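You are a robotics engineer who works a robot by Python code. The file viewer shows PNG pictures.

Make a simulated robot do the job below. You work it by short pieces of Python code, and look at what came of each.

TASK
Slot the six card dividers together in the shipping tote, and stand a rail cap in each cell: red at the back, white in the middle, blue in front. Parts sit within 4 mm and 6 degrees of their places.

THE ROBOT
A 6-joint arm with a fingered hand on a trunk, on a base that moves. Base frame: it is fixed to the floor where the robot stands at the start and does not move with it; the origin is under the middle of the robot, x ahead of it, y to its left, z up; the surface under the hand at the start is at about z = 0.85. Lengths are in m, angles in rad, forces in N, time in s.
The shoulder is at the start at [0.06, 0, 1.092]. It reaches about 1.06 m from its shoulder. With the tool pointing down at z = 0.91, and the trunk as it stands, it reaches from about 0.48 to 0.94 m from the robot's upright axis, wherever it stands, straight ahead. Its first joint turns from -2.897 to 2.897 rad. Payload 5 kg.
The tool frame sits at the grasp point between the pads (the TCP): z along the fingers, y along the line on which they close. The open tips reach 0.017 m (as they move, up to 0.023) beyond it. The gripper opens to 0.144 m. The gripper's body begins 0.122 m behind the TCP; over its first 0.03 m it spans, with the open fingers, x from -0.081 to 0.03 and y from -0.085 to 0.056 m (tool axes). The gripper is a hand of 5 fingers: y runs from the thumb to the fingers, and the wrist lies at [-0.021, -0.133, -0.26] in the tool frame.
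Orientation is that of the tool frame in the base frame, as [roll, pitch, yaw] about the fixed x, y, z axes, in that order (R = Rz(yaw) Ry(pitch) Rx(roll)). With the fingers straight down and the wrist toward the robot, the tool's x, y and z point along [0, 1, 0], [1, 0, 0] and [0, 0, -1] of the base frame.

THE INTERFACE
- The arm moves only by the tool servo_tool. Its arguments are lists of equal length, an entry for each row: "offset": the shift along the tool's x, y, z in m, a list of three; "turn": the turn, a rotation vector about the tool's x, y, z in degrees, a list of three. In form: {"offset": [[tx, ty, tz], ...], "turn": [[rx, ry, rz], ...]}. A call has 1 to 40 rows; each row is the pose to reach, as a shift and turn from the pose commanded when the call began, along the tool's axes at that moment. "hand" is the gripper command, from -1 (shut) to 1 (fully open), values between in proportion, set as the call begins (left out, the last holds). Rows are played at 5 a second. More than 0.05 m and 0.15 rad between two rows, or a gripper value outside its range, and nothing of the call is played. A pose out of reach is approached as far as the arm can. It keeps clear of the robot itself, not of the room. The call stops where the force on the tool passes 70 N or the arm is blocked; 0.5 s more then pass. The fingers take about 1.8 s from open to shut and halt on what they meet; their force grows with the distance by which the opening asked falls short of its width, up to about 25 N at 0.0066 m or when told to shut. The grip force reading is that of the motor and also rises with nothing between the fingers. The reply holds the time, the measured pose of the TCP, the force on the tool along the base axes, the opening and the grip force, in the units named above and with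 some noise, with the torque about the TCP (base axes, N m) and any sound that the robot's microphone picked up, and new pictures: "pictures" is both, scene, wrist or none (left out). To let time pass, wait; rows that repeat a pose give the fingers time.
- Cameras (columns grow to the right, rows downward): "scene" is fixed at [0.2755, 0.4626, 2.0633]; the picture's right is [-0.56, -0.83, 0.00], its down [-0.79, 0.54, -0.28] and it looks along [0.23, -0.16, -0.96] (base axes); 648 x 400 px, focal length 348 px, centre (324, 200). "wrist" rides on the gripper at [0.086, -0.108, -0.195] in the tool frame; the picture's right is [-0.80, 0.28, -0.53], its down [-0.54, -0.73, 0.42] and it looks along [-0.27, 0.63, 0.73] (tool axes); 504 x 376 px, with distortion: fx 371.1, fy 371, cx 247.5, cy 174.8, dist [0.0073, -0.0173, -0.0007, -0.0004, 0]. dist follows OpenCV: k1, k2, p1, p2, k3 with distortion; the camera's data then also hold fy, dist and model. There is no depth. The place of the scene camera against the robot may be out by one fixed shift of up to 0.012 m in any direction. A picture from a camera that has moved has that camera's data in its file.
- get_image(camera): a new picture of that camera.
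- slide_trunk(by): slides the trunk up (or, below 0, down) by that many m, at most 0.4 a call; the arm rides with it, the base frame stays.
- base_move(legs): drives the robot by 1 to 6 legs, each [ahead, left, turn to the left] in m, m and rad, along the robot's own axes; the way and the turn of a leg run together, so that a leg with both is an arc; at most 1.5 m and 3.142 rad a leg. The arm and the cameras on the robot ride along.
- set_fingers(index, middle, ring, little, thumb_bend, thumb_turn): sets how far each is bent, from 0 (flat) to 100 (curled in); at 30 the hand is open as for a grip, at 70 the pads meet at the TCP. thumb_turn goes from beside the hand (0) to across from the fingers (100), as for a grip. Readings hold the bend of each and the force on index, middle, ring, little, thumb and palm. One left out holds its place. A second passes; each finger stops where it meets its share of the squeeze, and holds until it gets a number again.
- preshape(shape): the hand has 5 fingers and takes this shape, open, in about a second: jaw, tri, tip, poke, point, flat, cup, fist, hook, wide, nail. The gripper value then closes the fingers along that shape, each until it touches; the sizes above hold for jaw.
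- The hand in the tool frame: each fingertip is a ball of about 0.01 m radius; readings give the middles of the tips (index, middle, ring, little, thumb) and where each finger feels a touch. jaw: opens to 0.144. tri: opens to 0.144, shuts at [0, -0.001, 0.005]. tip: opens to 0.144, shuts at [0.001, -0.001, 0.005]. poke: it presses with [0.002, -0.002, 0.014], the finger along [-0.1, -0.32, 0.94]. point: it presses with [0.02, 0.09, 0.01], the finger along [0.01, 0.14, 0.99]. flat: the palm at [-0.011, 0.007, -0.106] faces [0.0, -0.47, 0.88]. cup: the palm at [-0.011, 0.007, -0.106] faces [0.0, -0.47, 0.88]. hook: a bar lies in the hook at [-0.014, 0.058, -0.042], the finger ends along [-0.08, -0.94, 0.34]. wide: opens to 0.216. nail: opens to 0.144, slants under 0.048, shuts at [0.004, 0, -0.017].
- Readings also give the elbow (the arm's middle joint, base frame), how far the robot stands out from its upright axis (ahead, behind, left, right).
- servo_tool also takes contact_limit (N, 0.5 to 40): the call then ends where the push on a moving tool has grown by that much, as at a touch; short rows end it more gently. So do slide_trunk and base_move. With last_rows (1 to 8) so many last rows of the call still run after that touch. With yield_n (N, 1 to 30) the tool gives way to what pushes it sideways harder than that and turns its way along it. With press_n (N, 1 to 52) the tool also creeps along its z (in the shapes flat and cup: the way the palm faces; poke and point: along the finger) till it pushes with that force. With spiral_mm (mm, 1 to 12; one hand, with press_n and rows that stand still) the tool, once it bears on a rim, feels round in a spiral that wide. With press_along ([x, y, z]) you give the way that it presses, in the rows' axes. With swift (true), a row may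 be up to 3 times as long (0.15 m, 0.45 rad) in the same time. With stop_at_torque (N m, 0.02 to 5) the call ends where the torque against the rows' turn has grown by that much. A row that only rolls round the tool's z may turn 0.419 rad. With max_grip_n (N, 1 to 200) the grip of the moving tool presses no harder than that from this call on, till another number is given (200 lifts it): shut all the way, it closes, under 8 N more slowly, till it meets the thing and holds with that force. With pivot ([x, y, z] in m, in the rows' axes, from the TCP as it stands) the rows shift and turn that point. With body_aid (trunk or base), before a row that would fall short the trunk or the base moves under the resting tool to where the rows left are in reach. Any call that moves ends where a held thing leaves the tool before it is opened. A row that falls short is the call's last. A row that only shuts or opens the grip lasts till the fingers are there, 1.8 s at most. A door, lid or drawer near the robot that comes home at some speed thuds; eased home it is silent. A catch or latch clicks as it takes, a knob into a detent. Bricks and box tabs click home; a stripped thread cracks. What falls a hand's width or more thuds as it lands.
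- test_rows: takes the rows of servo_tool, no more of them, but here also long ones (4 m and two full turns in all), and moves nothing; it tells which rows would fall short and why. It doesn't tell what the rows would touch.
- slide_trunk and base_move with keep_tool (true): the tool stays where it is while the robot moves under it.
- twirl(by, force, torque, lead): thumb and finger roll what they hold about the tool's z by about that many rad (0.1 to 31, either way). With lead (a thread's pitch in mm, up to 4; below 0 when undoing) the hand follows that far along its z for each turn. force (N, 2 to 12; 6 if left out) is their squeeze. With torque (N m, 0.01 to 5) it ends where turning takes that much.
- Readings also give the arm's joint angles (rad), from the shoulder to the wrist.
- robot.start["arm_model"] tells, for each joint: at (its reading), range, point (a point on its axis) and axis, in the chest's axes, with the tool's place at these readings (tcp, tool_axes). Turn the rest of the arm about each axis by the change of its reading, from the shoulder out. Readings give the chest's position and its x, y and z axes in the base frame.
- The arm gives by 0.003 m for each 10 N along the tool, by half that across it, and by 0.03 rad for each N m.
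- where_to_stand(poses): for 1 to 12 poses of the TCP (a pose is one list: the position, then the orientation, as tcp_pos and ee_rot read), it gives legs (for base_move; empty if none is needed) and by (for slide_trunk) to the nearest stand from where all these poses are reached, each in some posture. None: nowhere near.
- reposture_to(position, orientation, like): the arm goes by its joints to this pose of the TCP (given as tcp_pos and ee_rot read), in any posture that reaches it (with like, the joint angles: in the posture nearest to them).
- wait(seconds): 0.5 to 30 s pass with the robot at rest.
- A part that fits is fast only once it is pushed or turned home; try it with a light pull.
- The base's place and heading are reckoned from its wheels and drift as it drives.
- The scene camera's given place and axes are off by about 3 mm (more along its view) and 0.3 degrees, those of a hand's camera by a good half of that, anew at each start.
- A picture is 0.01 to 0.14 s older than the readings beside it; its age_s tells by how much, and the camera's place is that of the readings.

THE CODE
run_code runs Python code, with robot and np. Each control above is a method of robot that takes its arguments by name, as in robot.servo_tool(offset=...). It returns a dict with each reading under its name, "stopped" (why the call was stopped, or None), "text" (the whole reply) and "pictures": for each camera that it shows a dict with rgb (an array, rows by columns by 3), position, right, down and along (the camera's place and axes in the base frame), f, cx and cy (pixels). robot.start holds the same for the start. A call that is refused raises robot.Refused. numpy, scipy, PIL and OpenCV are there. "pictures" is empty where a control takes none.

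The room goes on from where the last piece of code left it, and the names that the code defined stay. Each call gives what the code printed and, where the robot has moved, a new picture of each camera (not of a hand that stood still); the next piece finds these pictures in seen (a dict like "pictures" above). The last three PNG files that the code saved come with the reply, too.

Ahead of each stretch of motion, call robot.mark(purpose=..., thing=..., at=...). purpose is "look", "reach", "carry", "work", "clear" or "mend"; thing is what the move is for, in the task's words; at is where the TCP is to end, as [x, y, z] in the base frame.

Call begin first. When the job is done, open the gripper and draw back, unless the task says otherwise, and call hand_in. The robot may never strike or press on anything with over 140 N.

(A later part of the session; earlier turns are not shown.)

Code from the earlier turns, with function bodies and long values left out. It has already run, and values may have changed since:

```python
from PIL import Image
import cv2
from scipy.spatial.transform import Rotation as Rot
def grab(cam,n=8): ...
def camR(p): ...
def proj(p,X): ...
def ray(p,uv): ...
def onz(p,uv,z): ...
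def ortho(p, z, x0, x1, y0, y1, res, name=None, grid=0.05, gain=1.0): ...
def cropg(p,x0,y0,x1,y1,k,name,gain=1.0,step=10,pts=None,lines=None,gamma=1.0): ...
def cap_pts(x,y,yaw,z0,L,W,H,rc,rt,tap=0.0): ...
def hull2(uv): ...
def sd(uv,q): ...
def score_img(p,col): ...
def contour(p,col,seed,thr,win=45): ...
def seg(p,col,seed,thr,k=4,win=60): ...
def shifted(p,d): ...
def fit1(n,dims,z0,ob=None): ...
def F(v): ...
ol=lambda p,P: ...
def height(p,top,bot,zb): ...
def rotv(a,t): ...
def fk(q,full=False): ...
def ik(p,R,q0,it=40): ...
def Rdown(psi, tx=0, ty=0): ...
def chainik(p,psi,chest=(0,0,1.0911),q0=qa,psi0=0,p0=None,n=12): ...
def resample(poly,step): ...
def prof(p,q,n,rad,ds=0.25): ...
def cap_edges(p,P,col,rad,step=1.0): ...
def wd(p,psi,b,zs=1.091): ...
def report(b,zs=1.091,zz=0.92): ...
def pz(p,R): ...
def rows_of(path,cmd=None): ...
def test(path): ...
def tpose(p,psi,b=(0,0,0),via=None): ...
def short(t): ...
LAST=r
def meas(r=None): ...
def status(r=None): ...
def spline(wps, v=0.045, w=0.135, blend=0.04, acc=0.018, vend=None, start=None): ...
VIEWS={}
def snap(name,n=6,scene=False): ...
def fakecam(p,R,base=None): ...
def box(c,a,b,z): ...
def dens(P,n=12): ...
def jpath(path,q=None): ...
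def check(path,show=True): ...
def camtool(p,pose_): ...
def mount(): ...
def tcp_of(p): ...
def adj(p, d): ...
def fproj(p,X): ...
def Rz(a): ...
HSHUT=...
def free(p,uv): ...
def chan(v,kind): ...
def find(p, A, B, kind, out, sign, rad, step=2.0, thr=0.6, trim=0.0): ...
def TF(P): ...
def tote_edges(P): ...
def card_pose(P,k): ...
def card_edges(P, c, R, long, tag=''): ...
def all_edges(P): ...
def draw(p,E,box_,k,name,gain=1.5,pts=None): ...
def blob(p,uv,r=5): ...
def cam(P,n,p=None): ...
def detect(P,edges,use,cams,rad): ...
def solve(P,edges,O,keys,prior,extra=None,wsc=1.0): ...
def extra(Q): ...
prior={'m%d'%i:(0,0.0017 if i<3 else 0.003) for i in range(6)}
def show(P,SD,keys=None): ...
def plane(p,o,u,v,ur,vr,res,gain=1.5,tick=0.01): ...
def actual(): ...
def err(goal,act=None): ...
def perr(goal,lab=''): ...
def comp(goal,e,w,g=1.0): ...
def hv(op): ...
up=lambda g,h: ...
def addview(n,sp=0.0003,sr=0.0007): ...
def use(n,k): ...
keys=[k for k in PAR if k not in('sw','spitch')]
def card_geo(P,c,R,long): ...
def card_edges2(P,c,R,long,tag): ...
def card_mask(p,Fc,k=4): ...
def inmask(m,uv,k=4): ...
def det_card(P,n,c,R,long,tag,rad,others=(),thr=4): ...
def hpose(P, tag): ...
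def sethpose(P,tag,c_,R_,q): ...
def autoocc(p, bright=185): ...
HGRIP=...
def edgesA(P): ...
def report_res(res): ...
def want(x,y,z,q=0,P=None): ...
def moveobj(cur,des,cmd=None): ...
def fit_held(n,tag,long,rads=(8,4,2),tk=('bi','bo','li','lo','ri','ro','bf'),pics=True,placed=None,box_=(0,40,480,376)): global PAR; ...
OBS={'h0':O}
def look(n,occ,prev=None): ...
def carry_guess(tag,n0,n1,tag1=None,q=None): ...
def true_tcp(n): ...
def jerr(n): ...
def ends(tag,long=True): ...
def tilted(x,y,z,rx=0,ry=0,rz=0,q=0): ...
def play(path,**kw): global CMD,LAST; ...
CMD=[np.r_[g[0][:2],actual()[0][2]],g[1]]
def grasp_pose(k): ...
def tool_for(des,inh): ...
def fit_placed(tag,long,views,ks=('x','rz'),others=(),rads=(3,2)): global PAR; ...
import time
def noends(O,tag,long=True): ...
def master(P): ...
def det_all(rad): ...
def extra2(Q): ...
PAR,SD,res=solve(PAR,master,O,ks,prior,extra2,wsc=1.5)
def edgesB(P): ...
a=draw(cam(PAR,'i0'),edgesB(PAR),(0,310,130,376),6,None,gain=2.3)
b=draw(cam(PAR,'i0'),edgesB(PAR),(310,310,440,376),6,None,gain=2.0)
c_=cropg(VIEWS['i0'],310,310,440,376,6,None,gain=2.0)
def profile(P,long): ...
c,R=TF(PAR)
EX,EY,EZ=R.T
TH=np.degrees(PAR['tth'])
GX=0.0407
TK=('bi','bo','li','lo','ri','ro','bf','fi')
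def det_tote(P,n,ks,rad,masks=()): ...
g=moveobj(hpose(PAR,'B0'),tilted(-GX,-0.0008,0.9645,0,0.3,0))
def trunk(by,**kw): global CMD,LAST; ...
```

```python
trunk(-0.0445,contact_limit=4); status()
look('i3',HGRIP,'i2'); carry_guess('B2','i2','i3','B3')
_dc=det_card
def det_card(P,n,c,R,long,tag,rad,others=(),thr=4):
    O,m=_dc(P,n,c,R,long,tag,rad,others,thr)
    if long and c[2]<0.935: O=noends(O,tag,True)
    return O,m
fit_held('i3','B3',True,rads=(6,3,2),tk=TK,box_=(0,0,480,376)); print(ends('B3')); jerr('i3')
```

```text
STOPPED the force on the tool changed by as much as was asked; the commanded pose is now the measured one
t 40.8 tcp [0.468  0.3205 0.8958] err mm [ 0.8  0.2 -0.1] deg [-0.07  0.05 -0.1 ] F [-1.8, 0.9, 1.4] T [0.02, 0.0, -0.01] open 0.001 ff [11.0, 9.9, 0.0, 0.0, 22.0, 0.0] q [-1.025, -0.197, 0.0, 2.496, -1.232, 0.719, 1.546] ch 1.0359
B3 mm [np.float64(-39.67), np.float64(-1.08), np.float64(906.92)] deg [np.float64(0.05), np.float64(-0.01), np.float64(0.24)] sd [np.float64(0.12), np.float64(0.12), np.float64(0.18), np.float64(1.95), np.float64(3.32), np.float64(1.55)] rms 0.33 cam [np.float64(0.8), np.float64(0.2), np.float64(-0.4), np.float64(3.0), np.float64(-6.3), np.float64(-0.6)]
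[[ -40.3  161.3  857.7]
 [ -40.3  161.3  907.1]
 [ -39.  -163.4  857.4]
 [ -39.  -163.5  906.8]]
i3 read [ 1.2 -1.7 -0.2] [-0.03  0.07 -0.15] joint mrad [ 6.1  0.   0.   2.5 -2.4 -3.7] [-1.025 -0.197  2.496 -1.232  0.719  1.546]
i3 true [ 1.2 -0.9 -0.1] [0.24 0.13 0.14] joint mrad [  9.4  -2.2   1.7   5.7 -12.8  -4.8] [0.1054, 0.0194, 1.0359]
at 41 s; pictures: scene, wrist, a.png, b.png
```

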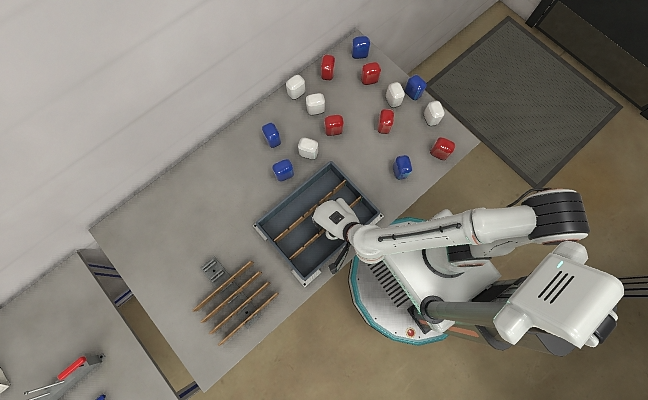

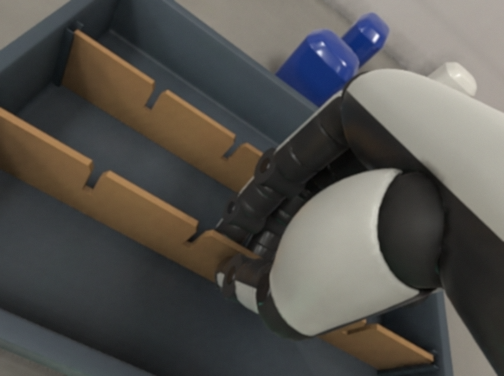

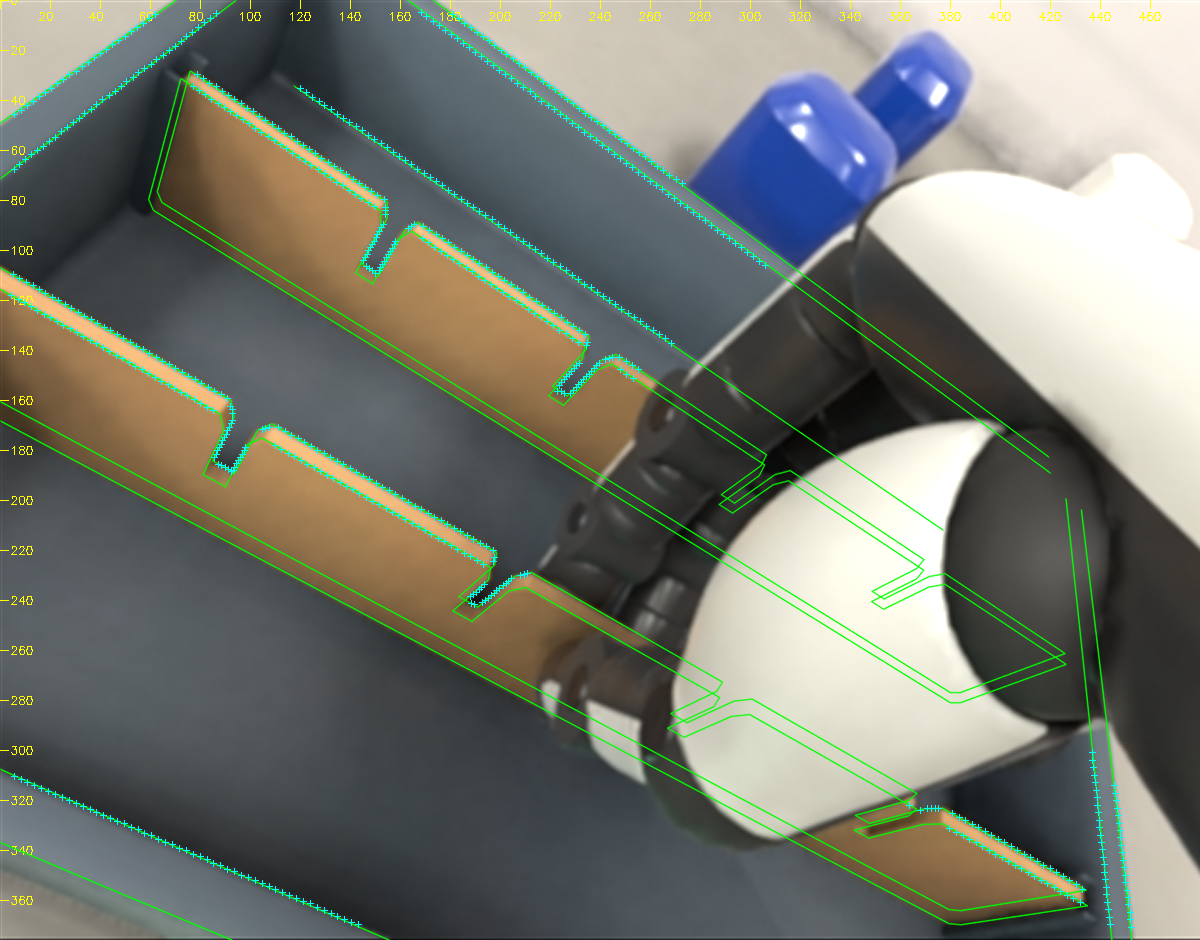

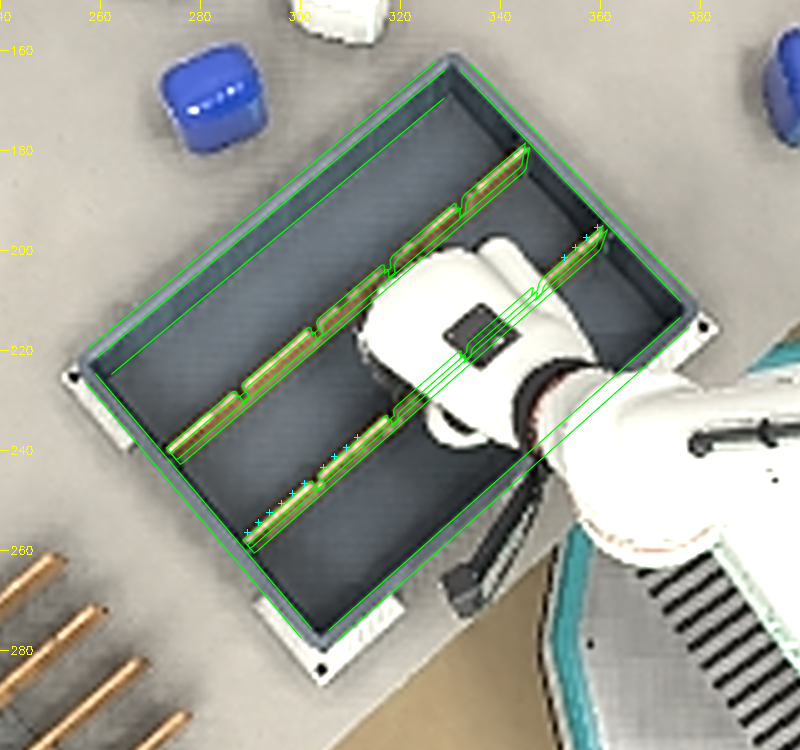

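```python
def noends(O,tag,long=True):
    pr=profile(PAR,long); n=len(pr); bad={i for i in range(n) if min(abs(pr[i,0]),abs(pr[(i+1)%n,0]))>pr[:,0].max()-0.003 and pr[i,0]*pr[(i+1)%n,0]>0}
    return [o for o in O if not(o[1].startswith(tag+':') and int(o[1].split(':')[1]) in bad)]
def trunk(by,**kw):
    global LAST,CMD
    r=robot.slide_trunk(by=by,**kw); LAST=r
    if r['stopped']: print('STOPPED',r['stopped'][:60]); CMD=list(actual())
    else: CMD=[CMD[0]+[0,0,by],CMD[1]]
    return r
CMD=list(actual())
sethpose(PAR,'L1',*want(-0.0402,-0.0011,0.9065),0)
def grasp_pose(k): return (np.array([PAR['c%dx'%k],PAR['c%dy'%k],PAR['zc']-0.0105])+0.0008*EX,Rdown(TH-0.2))
G=grasp_pose(2)
robot.mark(purpose='clear',thing='second long card divider',at=up(CMD,0.055)[0].tolist())
play([CMD],hand=hv(0.02)); trunk(0.055)
robot.mark(purpose='reach',thing='first short card divider',at=G[0].tolist())
pa=spline([up(G,0.056),up(G,0.031)],blend=0.05,vend=0.01)
if check(pa):
    play(pa); status(); perr(CMD); print(LAST['fingertips'])
    look('v8',HSHUT)
    E=all_edges(PAR); draw(cam(PAR,'v8'),{k:e for k,e in E.items() if k[:2] not in('c0','c1')},(0,100,440,376),3,'a.png')
    cropg(VIEWS['v8_s'],245,155,390,295,7,'b.png',gain=1.6)
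```

```text
rows 12 ok | min [-1.27 -0.15  1.13 -1.22  0.73  1.13] max [-1.03  0.81  2.45 -1.03  1.21  1.55  0.  ] step [0.04 0.11 0.17 0.03 0.07 0.07]
t 46.7 tcp [0.4947 0.7068 0.9267] err mm [-0.6  1.2 -0.6] deg [ 0.   -0.03 -0.05] F [-0.4, 0.6, -0.4] T [-0.02, 0.02, -0.02] open 0.0194 ff [0.0, 0.0, 0.0, 0.0, 0.0, 0.0] q [-1.276, 0.812, 0.0, 1.143, -1.031, 1.19, 1.157] ch 1.0917
 err (tote axes) mm [-0.58  2.4  -1.66] deg [ 0.09 -0.09 -0.1 ]
[[0.012, 0.0203, 0.0056], [-0.0129, 0.0197, 0.0057], [-0.0349, -0.0106, -0.079], [-0.0512, -0.0114, -0.0882], [0.0013, -0.0222, 0.0045]]
at 47 s; pictures: scene, wrist, a.png, b.png
```

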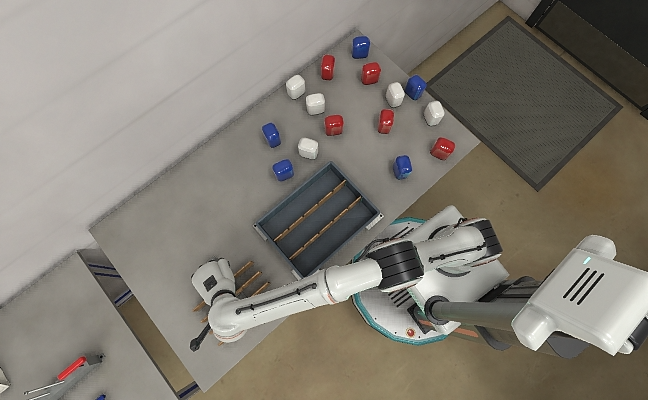

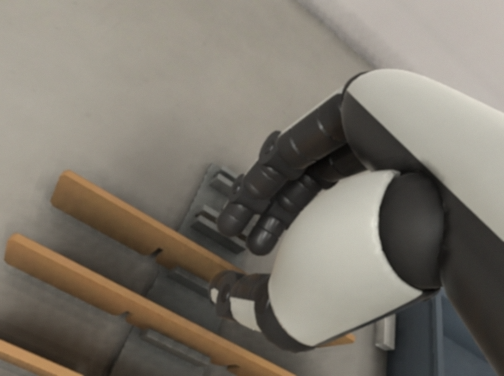

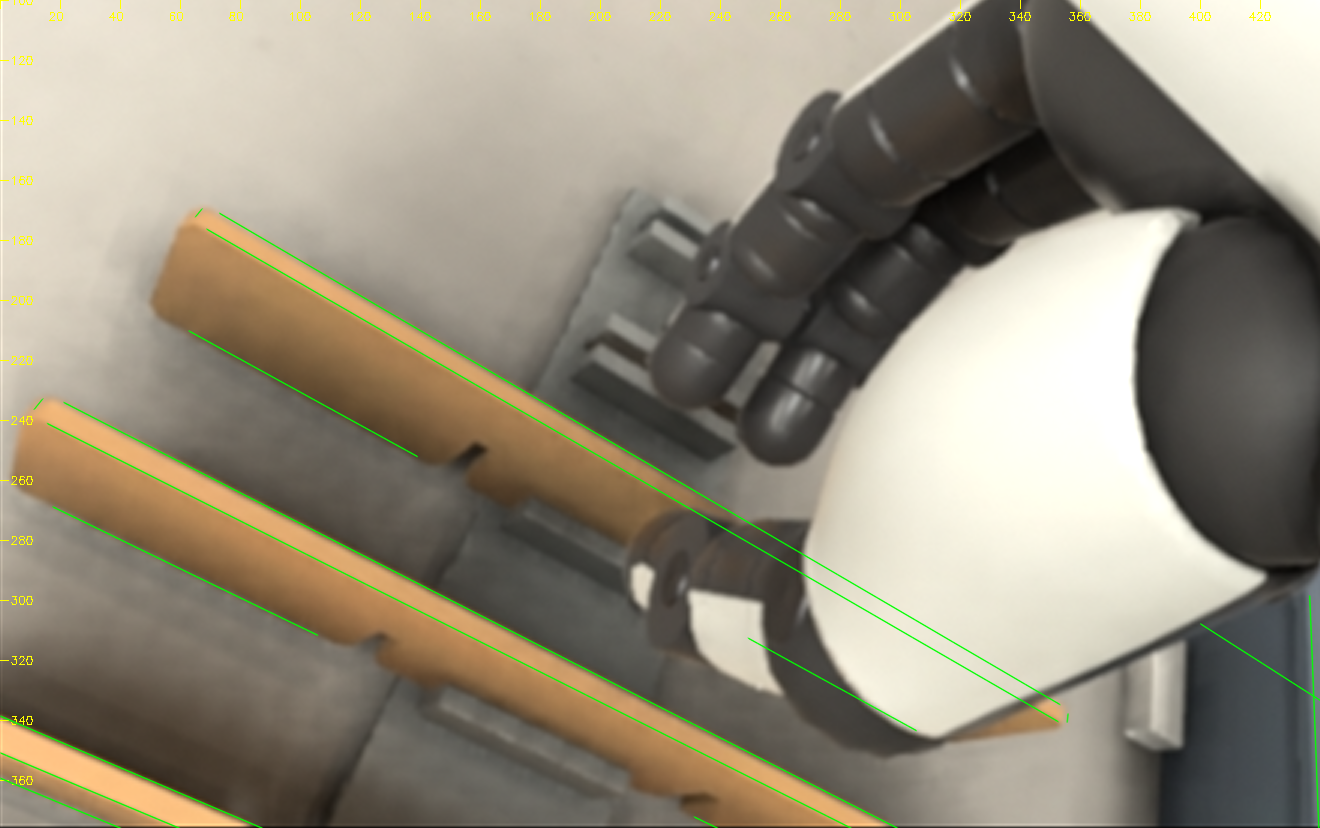

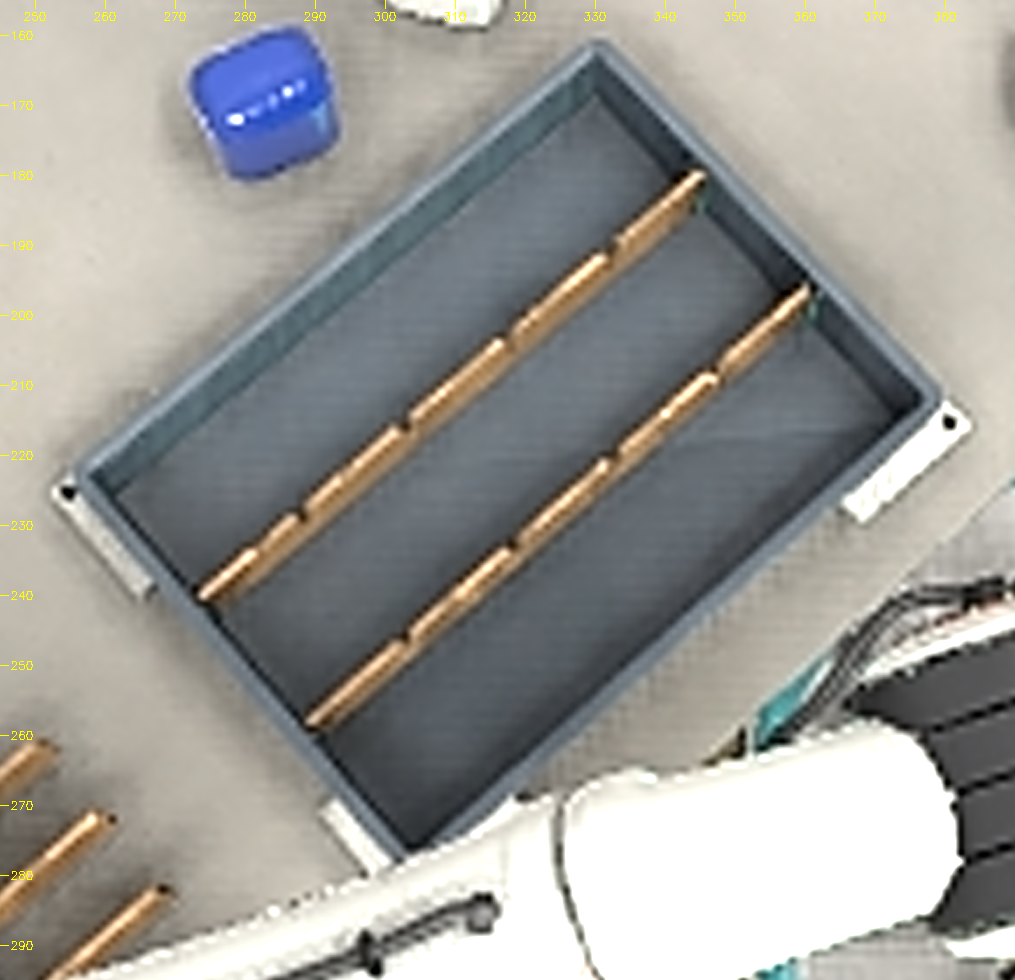

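```python
fit_placed('L1',True,['v8_s'],('x','rz','ry')); fit_placed('L0',True,['v8_s'],('x','rz','ry'))
PLACED=[('L0',True),('L1',True)]
def avgpose():
    a=actual(); m=meas(); return (a[0]+m[0])/2,Rot.from_matrix(np.array([a[1],m[1]])).mean().as_matrix()
def inhand(n,tag):
    a=true_tcp(n); b=hpose(PAR,tag); return a[1].T@(b[0]-a[0]),a[1].T@b[1]
def pinh(ih): print('in hand',(ih[0]*1e3).round(1),np.degrees(Rot.from_matrix(Rdown(0)@ih[1]).as_rotvec()).round(2))
pinh(inhand('h1','A1')); inh=inhand('i1','B1'); pinh(inh)
def pinch(G):
    e,w=err(CMD,avgpose()); g=comp(G,e,w*np.array([0,0,1]))
    play(spline([g],acc=0.01)); perr(G)
    play([CMD],hand=-1); status(); print(LAST['fingertips'])
SY=[(k-1.5)*PAR['pitch'] for k in range(4)]; Q=np.pi/2
def carry_short(k,name):
    hov=tool_for(want(0,SY[k]-0.0014,0.971,Q),inh)
    mid=(np.array([0.53,0.5,hov[0][2]+0.022]),Rdown(TH+50))
    pa=spline([up(CMD,0.082),mid,up(hov,0.02),hov] if k<2 else [up(CMD,0.082),up(hov,0.02),hov],blend=0.05,acc=0.012,vend=0.008)
    if check(pa):
        robot.mark(purpose='carry',thing=name,at=(hov[0]-[0,0,0.0645]).tolist()); play(pa); status(); return True
pinch(G)
carry_short(0,'first short card divider')
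look('j0',HGRIP,'i1')
```

```text
L1 mm [-38.46, -1.1, 906.5] deg [0.0, -0.27, 0.13] rms 0.19
L0 mm [41.31, -1.74, 906.28] deg [0.0, 0.13, 0.07] rms 0.11
in hand [ -0.2  -1.3 -11.6] [-0.98  2.51  0.78]
in hand [ -0.5  -1.6 -11.1] [-1.31  3.95  0.59]
 err (tote axes) mm [ 0.68  0.56 -0.71] deg [-0.07  0.   -0.15]
t 49.1 tcp [0.4968 0.7049 0.8962] err mm [ 0.8  1.  -1.3] deg [ 0.   -0.03 -0.12] F [-1.4, -0.6, 0.3] T [-0.02, 0.0, 0.07] open 0.0 ff [4.6, 7.6, 0.0, 0.1, 12.6, 0.0] q [-1.272, 0.843, 0.0, 1.164, -1.037, 1.138, 1.213] ch 1.0917
[[0.0115, 0.0096, 0.006], [-0.0115, 0.0092, 0.0063], [-0.0349, -0.0095, -0.0805], [-0.0514, -0.0106, -0.0892], [0.0002, -0.0109, 0.0043]]
rows 19 ok | min [-1.27  0.01  1.13 -1.03  0.42 -2.38] max [-0.15  0.83  2.2   0.68  1.27  1.19  0.  ] step [0.12 0.13 0.17 0.36 0.18 0.51]
t 53.6 tcp [0.5171 0.2284 0.9583] err mm [-0.   2.2 -1.7] deg [-0.05  0.27 -0.19] F [-0.4, 0.1, -0.5] T [0.02, -0.04, 0.02] open 0.0 ff [10.2, 12.8, 0.0, 0.0, 23.2, 0.0] q [-0.159, 0.063, 0.0, 2.201, 0.504, 1.25, -2.368] ch 1.0899
at 54 s; pictures: scene, wrist
```

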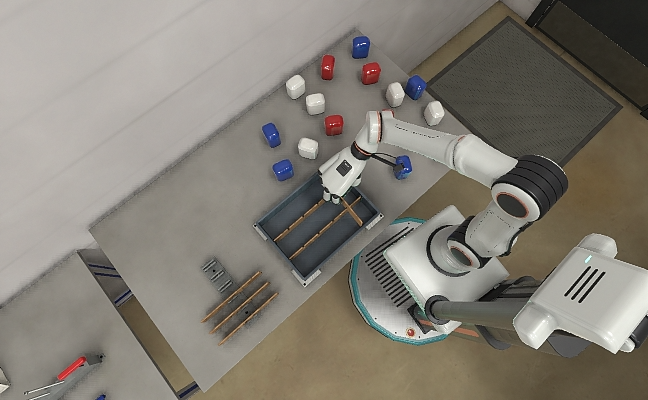

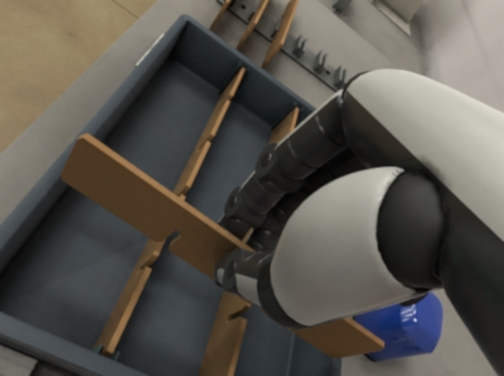

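```python
_te=tote_edges
def tote_edges(P):
    E=_te(P); c,R=TF(P); A,B,zf=P['tA'],P['tB'],P['zf']; m=0.008
    return E
carry_guess('B1','i1','j0','C0',Q)
TK=('bi','bo','li','lo','ri','ro','fi','fo')
fit_held('j0','C0',False,rads=(7,4,2),tk=TK,box_=(0,0,480,376)); print(ends('C0',False)); jerr('j0'); pinh(inhand('j0','C0'))
```

```text
C0 mm [np.float64(3.81), np.float64(-94.86), np.float64(971.87)] deg [np.float64(-0.51), np.float64(3.51), np.float64(-3.78)] sd [np.float64(0.17), np.float64(0.22), np.float64(0.31), np.float64(2.19), np.float64(4.45), np.float64(3.11)] rms 0.66 cam [np.float64(4.7), np.float64(-2.3), np.float64(0.2), np.float64(-2.1), np.float64(-12.8), np.float64(4.9)]
[[-116.5  -87.4  929.8]
 [-113.4  -87.1  979. ]
 [ 118.  -103.   915.5]
 [ 121.  -102.7  964.7]]
j0 read [ 2.9  3.5 -1.5] [-0.02  0.28 -0.33] joint mrad [-8.2 11.3 -8.7  6.5 -8.1 12.9] [-0.159  0.063  2.201  0.504  1.25  -2.368]
j0 true [3.1 5.2 0.2] [-0.43  0.96 -0.23] joint mrad [-16.7  16.2 -21.6  -8.7  -0.7  34.8] [0.1047, 0.0188, 1.0899]
in hand [ -1.   -0.2 -11.8] [ 1.13  3.99 -3.04]
at 54 s; pictures: a.png, b.png
```

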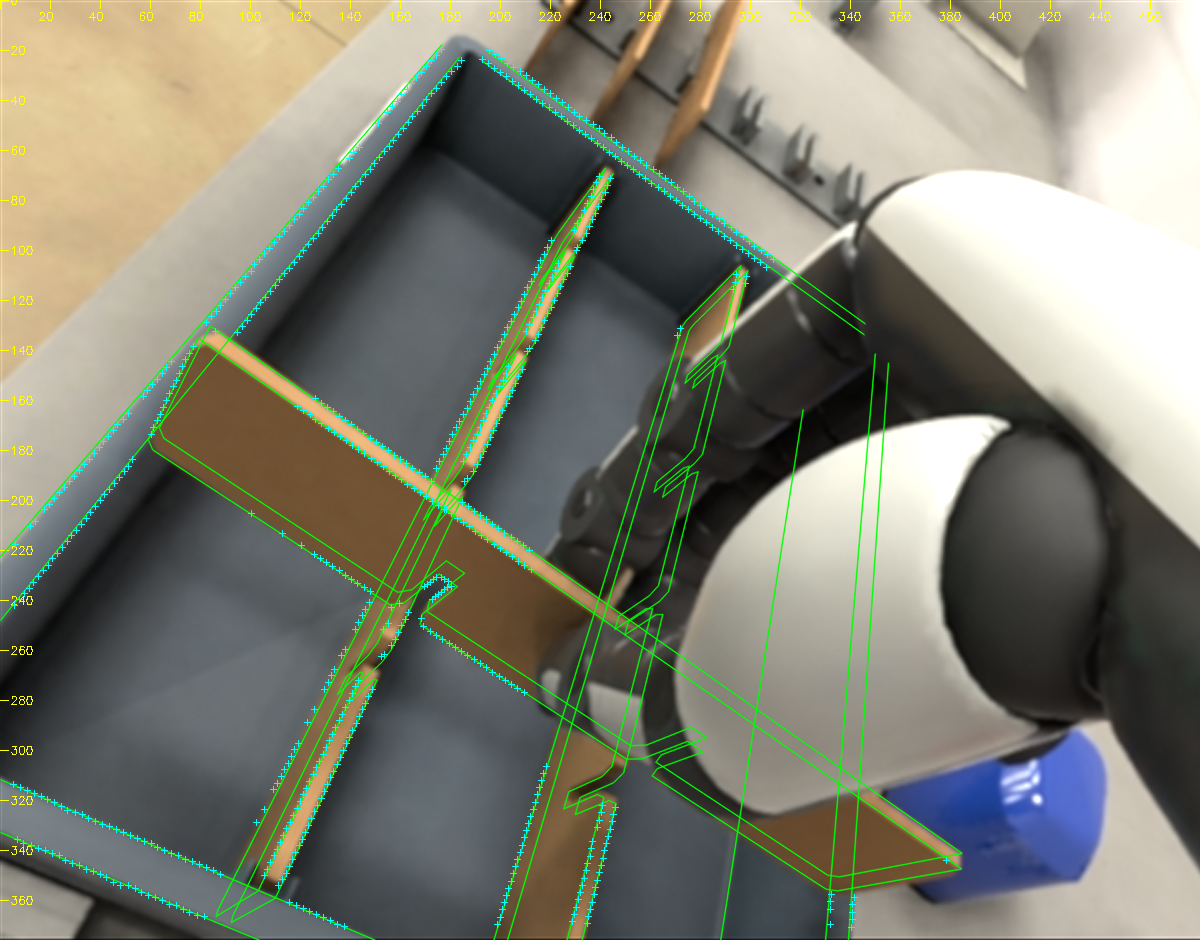

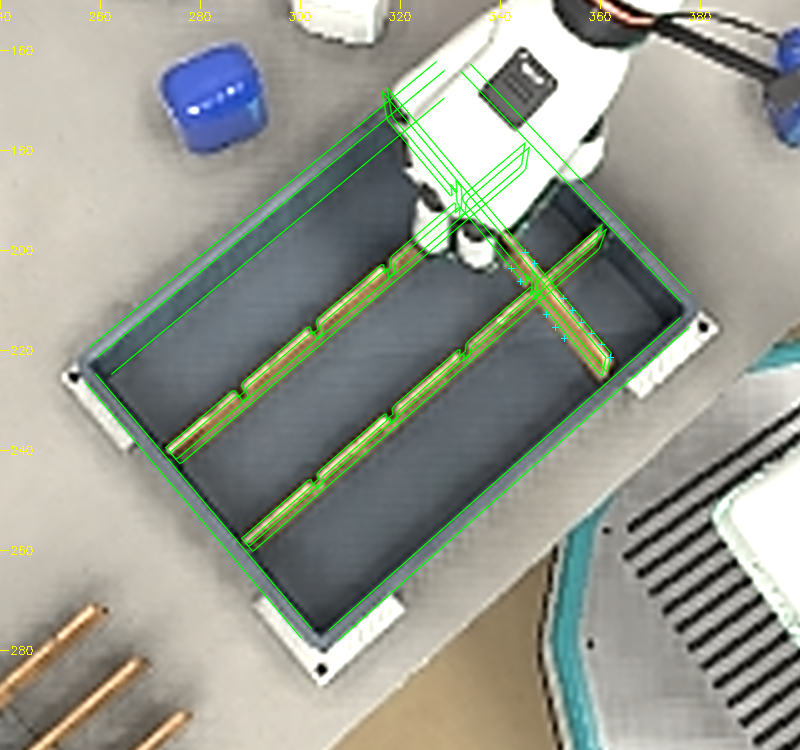

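```python
def edgesC(P,tag='C0'):
    E=tote_edges(P); E.update(card_edges2(P,*hpose(P,tag),False,tag))
    for t,l in PLACED: E.update(card_edges2(P,*hpose(P,t),l,t))
    return E
draw(cam(PAR,'j0'),card_edges2(PAR,*hpose(PAR,'C0'),False,'C0'),(50,120,260,290),5,'a.png',gain=1.8)
cropg(VIEWS['j0'],0,120,400,376,3,'b.png',gain=1.8,step=20)
draw(cam(PAR,'j0'),card_edges2(PAR,*hpose(PAR,'C0'),False,'C0'),(280,300,400,376),8,'c.png',gain=1.8)
print([(o[0],o[1],len(o[2])) for o in OBS['j0']]); print(LAST['fingertips'])
```

```text
[('j0', 'C0:1:0', 39), ('j0', 'C0:1:1', 33), ('j0', 'C0:3:0', 14), ('j0', 'C0:5:0', 13), ('j0', 'C0:7:0', 5), ('j0', 'C0:8:0', 3), ('j0', 'C0:9:1', 7), ('j0', 'C0:10:0', 1), ('j0', 'C0:11:0', 17), ('j0', 'C0:19:0', 1), ('j0_s', 'C0:1:0', 7), ('j0_s', 'C0:3:0', 1), ('j0_s', 'C0:5:1', 3), ('j0_s', 'C0:11:1', 2), ('j0', 'bi', 4), ('j0', 'fi', 74), ('j0', 'li', 48), ('j0', 'ri', 40), ('j0', 'bo', 5), ('j0', 'fo', 72), ('j0', 'lo', 48), ('j0', 'ro', 28), ('j0', 'L0:1:0', 16), ('j0', 'L0:1:1', 17), ('j0', 'L0:25:0', 3), ('j0', 'L0:25:1', 2), ('j0', 'L0:29:0', 25), ('j0', 'L1:1:0', 30), ('j0', 'L1:1:1', 30), ('j0', 'L1:6:1', 2), ('j0', 'L1:7:0', 5), ('j0', 'L1:7:1', 6), ('j0', 'L1:12:1', 2), ('j0', 'L1:13:0', 15), ('j0', 'L1:13:1', 16), ('j0', 'L1:18:1', 2), ('j0', 'L1:19:0', 11), ('j0', 'L1:19:1', 12), ('j0', 'L1:24:1', 2), ('j0', 'L1:25:0', 9), ('j0', 'L1:25:1', 10), ('j0', 'L1:29:0', 58)]
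[[0.0115, 0.01, 0.005], [-0.0119, 0.0073, 0.0065], [-0.0358, -0.0058, -0.093], [-0.0525, -0.0073, -0.0999], [-0.0007, -0.0098, 0.004]]
at 54 s; pictures: a.png, b.png, c.png
```

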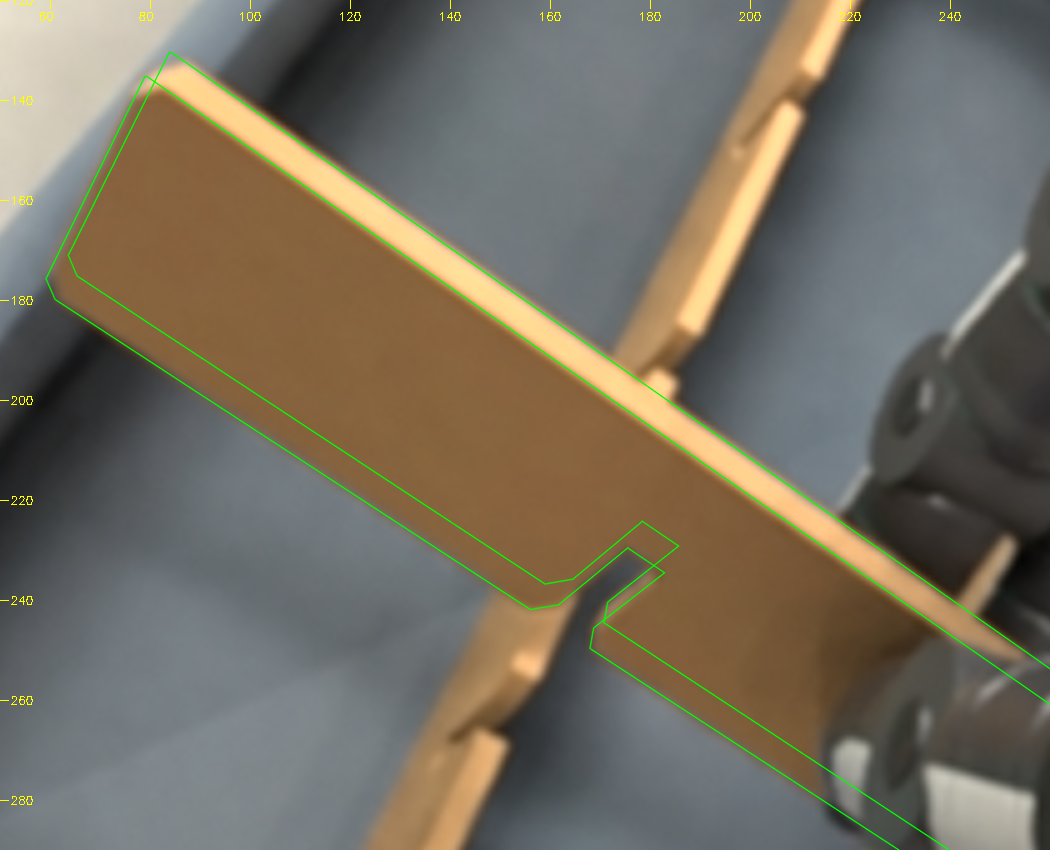

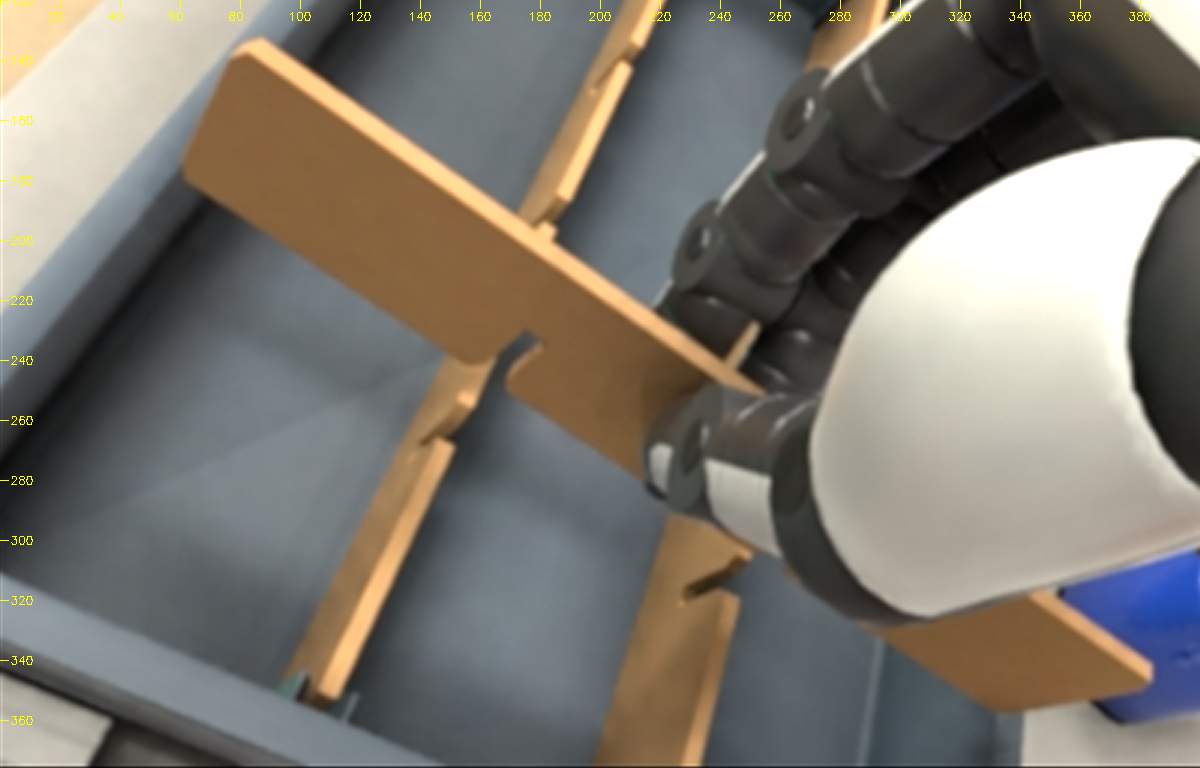

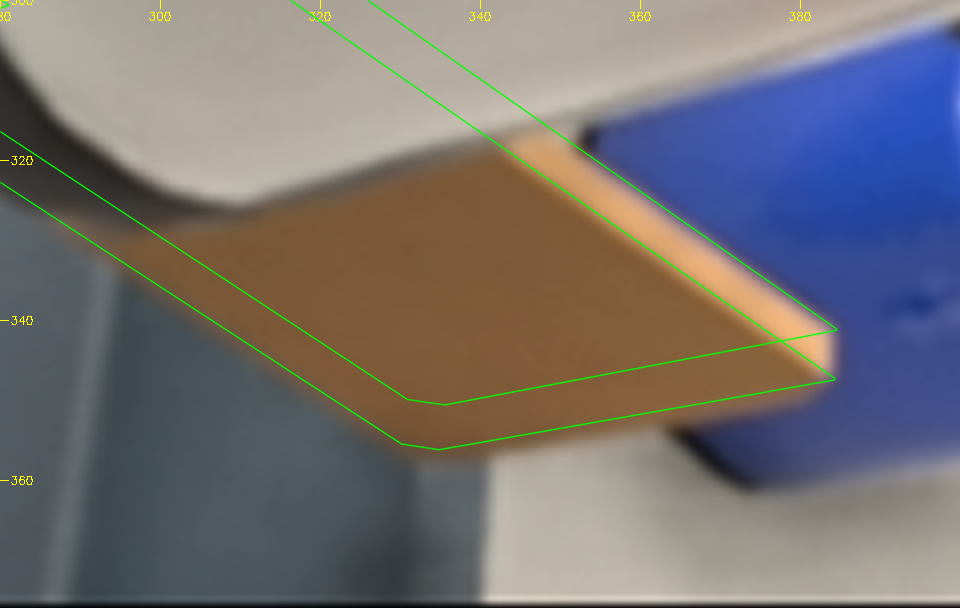

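```python
PAR.update(kt=0.0018,ktz=0.003,kS=0.119,kL=0.1636)
def profile(P,long):
    L=P['kL'] if long else P['kS']; H=P['kH']; c=P['kc']; cz=P['kcz']; w=P['sw']; s=P['sc']; sz=P['scz']; d=P['sd']
    pts=[(-L,-P['ktz']),(-L+P['kt'],0)]
    if long:
        for y in (np.arange(4)-1.5)*P['pitch']: pts+=[(y-w-s,0),(y-w,-sz),(y-w,-d),(y+w,-d),(y+w,-sz),(y+w+s,0)]
    pts+=[(L-P['kt'],0),(L,-P['ktz']),(L,-H+cz),(L-c,-H)]
    if not long:
        for y in np.array([.5,-.5])*P['spitch']: pts+=[(y+w+s,-H),(y+w,-H+sz),(y+w,-H+d),(y-w,-H+d),(y-w,-H+sz),(y-w-s,-H)]
    pts+=[(-L+c,-H),(-L,-H+cz)]
    return np.array(pts)
HGRIP=np.array([(210,262),(214,228),(212,216),(225,188),(262,143),(338,83),(360,63),(410,63),(504,105),(504,376),(478,376),(438,298),(418,308),(366,320),(304,342),(270,338),(213,300)])
HGRIP2=np.array([(210,262),(214,228),(212,216),(222,188),(258,143),(338,83),(360,63),(410,63),(504,105),(504,376),(478,376),(438,298),(418,308),(366,316),(304,333),(270,325),(213,296)])
VIEWS['j0']['occ']=[HGRIP2]
HELD={'h0':('A',True,[]),'h1':('A1',True,[]),'i0':('B0',True,['L0']),'i1':('B1',True,['L0']),'i2':('B2',True,['L0']),'j0':('C0',False,['L0','L1'])}
def master(P):
    E=all_edges(P)
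    for t,l,_ in list(HELD.values())+[('L0',True,0),('L1',True,0)]: E.update(card_edges2(P,*hpose(P,t),l,t))
    for k in (0,2): E.update(card_edges2(P,*card_pose(P,k),k<2,'R%d'%k))
    return E
def det_view(n,t,l,pl,rad,tk):
    om=[card_mask(cam(PAR,n),card_geo(PAR,*hpose(PAR,x),x[0]=='L')) for x in pl]; oms=[card_mask(cam(PAR,n+'_s'),card_geo(PAR,*hpose(PAR,x),x[0]=='L')) for x in pl]
    O,m1=det_card(PAR,n,*hpose(PAR,t),l,t,rad,om,thr=3); O2,m2=det_card(PAR,n+'_s',*hpose(PAR,t),l,t,min(rad,3),oms); O+=O2
    O+=det_tote(PAR,n,tk,min(rad,4),[m1]+om)
    for i,x in enumerate(pl): O+=det_card(PAR,n,*hpose(PAR,x),x[0]=='L',x,min(rad,4),[cv2.dilate(m1,np.ones((25,25),np.uint8))]+om[:i]+om[i+1:],thr=3)[0]
    return O
def det_all(rad):
    O=detect(PAR,all_edges,use,['S0','v2','v3','v4','v5'],2)
    for n,(t,l,pl) in HELD.items(): O+=det_view(n,t,l,pl,rad if n=='j0' else 2.5,('bi','bo','li','lo','ri','ro','fi')+(('fo',) if n=='j0' else ('bf',)))
    O+=det_card(PAR,'v8_s',*hpose(PAR,'L0'),True,'L0',2)[0]+det_card(PAR,'v8_s',*hpose(PAR,'L1'),True,'L1',2)[0]
    O+=[o for o in _dc(PAR,'v3',*card_pose(PAR,0),True,'R0',2.5)[0] if o[1].split(':')[1] in('31','30','0')]
    O+=[o for o in _dc(PAR,'v3',*card_pose(PAR,2),False,'R2',2.5)[0] if o[1].split(':')[1] in('19','18','0')]
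    O+=[o for o in _dc(PAR,'v8',*card_pose(PAR,2),False,'R2',3)[0] if o[1].split(':')[1] not in('11',)]
    return O
ks=[k for k in keys]+[t[0]+s for t in HELD.values() for s in ('x','y','z','rx','ry','rz')]+['%s_%d'%(n,i) for n in list(HELD)+['v8'] for i in range(6)]+[t+s for t in('L0','L1') for s in('x','y','z','ry','rz')]+['kL','kS','kH','kT','sw','sd','spitch','kt']
prior['L1ry']=(0,0.015); prior.pop('cL',0); prior.pop('cS',0)
def extra2(Q): return np.r_[extra(Q),(Q['L0z']-Q['kH']-Q['zf'])/0.001,(Q['L1z']-Q['L0z'])/0.0002,(Q['kL']-Q['kt']-Q['cL'])/0.0002,(Q['kS']-Q['kt']-Q['cS'])/0.0002]
t0=time.time()
for rad in (5,3):
    O=det_all(rad); PAR,SD,res=solve(PAR,master,O,ks,prior,extra2,wsc=1.0); print(time.time()-t0)
show(PAR,SD); report_res([r for r in res if (r[0] in('j0','j0_s','v8_s') or r[1][0]=='R') and r[2]>3]); print(ends('C0',False)); pinh(inhand('j0','C0'))
draw(cam(PAR,'j0'),edgesC(PAR),(0,0,420,376),3,'a.png',gain=1.7,pts=np.vstack([o[3] for o in O if o[0]=='j0']));
```

```text
65.31159353256226
90.166743516922
tx 505.84±0.78, ty 323.92±0.66, tth 7.36±0.10, tA 120.08±0.23, tB 165.34±0.30, tw 8.78±0.03, zr 911.78±1.21, zf 857.22±1.23, cH 48.75±0.51, cT 4.26±0.02, cL 161.69±0.31, cS 117.02±0.38, pitch 66.82±0.12, ch 1.36±0.04, zc 906.59±1.21, c0x 583.79±0.92, c0y 716.70±0.75, c0a 7.37±0.10, c0t -0.22±0.30, c1x 539.22±0.90, c1y 711.06±0.75, c1a 7.35±0.10, c1t -0.26±0.22, c2x 494.58±0.89, c2y 705.61±0.78, c2a 7.35±0.10, c2t -0.36±0.14, c3x 449.83±1.06, c3y 700.50±3.00, c3a 7.45±0.31, c3t 0.00±1.72, c4x 405.43±1.07, c4y 694.40±3.00, c4a 7.53±0.30, c4t 0.00±1.72, c5x 360.86±1.09, c5y 687.90±3.00, c5a 7.51±0.30, c5t 0.00±1.72, s1x 614.78±2.17, s1y 517.26±0.72, s1z 866.00±3.62, s2x 560.63±1.63, s2y 713.73±0.84, s2z 861.81±3.68, m0 0.12±0.65, S0 4.55±3.09, m1 -0.40±0.71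, S1 5.30±3.18, m2 0.28±1.20, S2 1.96±2.44, m3 -1.30±1.42, S3 3.41±2.66, m4 0.39±1.33, S4 1.17±2.58, m5 1.66±1.43, S5 -2.93±1.59, v2_0 -0.99±0.78, v2_1 0.82±0.76, v2_2 0.83±0.98, v2_3 -0.82±1.64, v2_4 1.11±1.62, v2_5 1.00±1.20, v3_0 -1.22±0.60, v3_1 -0.30±0.51, v3_2 -0.95±0.43, v3_3 0.71±1.21, v3_4 2.47±1.44, v3_5 -1.17±0.95, v4_0 0.53±0.54, v4_1 0.26±0.53, v4_2 0.32±0.44, v4_3 -0.30±1.24, v4_4 0.08±1.32, v4_5 0.06±0.95, v5_0 -0.13±0.53, v5_1 1.01±0.58, v5_2 -0.13±0.47, v5_3 1.37±1.41, v5_4 -0.12±1.28, v5_5 -0.11±1.00, Ax 40.71±0.26, Ay 0.91±0.29, Az 972.60±1.23, Arx -11.08±1.95, Ary 38.44±2.84, Arz 19.69±1.47, A1x 41.96±0.25, A1y -0.60±0.30, A1z 963.94±1.22, A1rx -3.86±1.90, A1ry 2.61±2.91, A1rz -5.17±1.51, B0x -41.27±0.21, B0y -1.35±0.23, B0z 971.73±1.22, B0rx -7.31±1.64, B0ry 26.46±2.60, B0rz -2.71±1.20, B1x -39.63±0.20, B1y 0.07±0.21, B1z 962.85±1.22, B1rx 2.71±1.48, B1ry 6.75±2.54, B1rz -3.25±1.16, B2x -39.95±0.19, B2y 0.02±0.21, B2z 949.68±1.22, B2rx 3.88±1.49, B2ry 11.02±2.54, B2rz -0.26±1.22, C0x 2.32±0.37, C0y -95.10±0.32, C0z 969.14±1.25, C0rx -2.89±2.78, C0ry 42.05±2.96, C0rz -76.83±1.69, h0_0 0.37±0.73, h0_1 -0.28±0.63, h0_2 -0.42±0.47, h0_3 2.04±1.77, h0_4 1.46±1.93, h0_5 0.47±1.22, h1_0 -0.65±0.75, h1_1 -0.14±0.65, h1_2 0.71±0.47, h1_3 4.13±1.92, h1_4 1.93±1.97, h1_5 0.98±1.22, i0_0 1.84±0.68, i0_1 -0.64±0.55, i0_2 0.05±0.45, i0_3 -1.61±1.38, i0_4 -2.93±1.74, i0_5 -0.83±1.03, i1_0 0.87±0.63, i1_1 -0.99±0.53, i1_2 -0.32±0.44, i1_3 -3.30±1.33, i1_4 -2.35±1.62, i1_5 -0.83±1.00, i2_0 0.36±0.63, i2_1 -0.81±0.52, i2_2 0.17±0.44, i2_3 -0.48±1.26, i2_4 -4.47±1.68, i2_5 1.01±0.99, j0_0 0.11±0.78, j0_1 -0.33±0.93, j0_2 -0.42±0.77, j0_3 0.56±1.43, j0_4 -2.20±1.51, j0_5 1.04±1.28, v8_0 0.19±0.77, v8_1 -1.07±0.81, v8_2 0.19±0.78, v8_3 -4.57±2.71, v8_4 -0.31±2.11, v8_5 0.33±1.64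, L0x 39.96±0.16, L0y -1.10±0.09, L0z 906.45±1.22, L0ry -1.61±2.67, L0rz -0.62±0.55, L1x -39.71±0.14, L1y 0.79±0.35, L1z 906.45±1.23, L1ry -0.53±2.50, L1rz -0.32±0.62, kL 163.30±0.31, kS 118.61±0.35, kH 49.63±0.19, kT 4.35±0.02, sw 2.80±0.01, sd 25.75±0.11, spitch 81.23±0.45, kt 1.86±0.24
j0/C0:1:0(67)-0.05|0.09 j0/C0:1:1(59)-0.11|0.11 j0/C0:3:0(13)-0.11|0.14 j0/C0:5:0(35)0.00|0.19 j0/C0:7:0(5)-0.14|0.04 j0/C0:9:1(6)-0.19|0.17 j0/C0:11:0(17)0.06|0.08 j0/C0:17:0(17)-0.11|0.18 j0/C0:19:0(15)-0.10|0.26 j0_s/C0:1:0(9)-0.07|0.10 j0_s/C0:5:1(6)-0.08|0.06 j0/fi(75)-0.25|0.19 j0/li(43)0.21|0.06 j0/ri(38)0.06|0.21 j0/fo(81)0.36|0.18 j0/lo(48)-0.24|0.30 j0/ro(29)-0.06|0.37 j0/L0:1:0(16)-0.16|0.15 j0/L0:1:1(17)0.10|0.09 j0/L0:29:0(26)-0.02|0.07 j0/L1:1:0(30)0.01|0.10 j0/L1:1:1(31)0.00|0.08 j0/L1:7:0(6)0.13|1.05 j0/L1:7:1(4)0.04|0.04 j0/L1:13:0(15)0.14|0.17 j0/L1:13:1(16)-0.11|0.05 j0/L1:19:0(11)0.21|0.12 j0/L1:19:1(12)-0.14|0.06 j0/L1:25:0(9)0.32|0.15 j0/L1:25:1(10)-0.30|0.10 j0/L1:29:0(74)-0.07|0.14 v8_s/L0:1:1(5)-0.21|0.16 v8_s/L0:7:1(5)-0.20|0.06 v8_s/L0:13:1(5)-0.15|0.03 v8_s/L0:19:1(5)-0.18|0.05 v8_s/L0:25:1(6)-0.20|0.13 v8_s/L0:29:0(28)0.13|0.15 v8_s/L1:1:1(5)-0.28|0.15 v8_s/L1:7:1(5)-0.11|0.09 v8_s/L1:13:1(5)-0.16|0.07 v8_s/L1:19:1(6)-0.12|0.03 v8_s/L1:25:1(6)-0.09|0.04 v8_s/L1:29:0(30)0.21|0.22 v3/R0:31:0(7)-0.23|0.17 v3/R2:19:1(6)0.10|0.23 v8/R2:1:0(53)-0.12|0.13 v8/R2:1:1(52)0.10|0.08 v8/R2:3:0(9)-0.09|0.09 v8/R2:5:0(35)0.05|0.12 v8/R2:7:0(7)-0.15|0.18
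[[-117.9  -86.1  924.5]
 [-115.8  -86.   974.1]
 [ 118.4 -104.3  914.6]
 [ 120.5 -104.2  964.2]]
in hand [ -1.2   0.5 -10.4] [ 0.54  4.03 -3.59]
at 54 s; pictures: a.png
```

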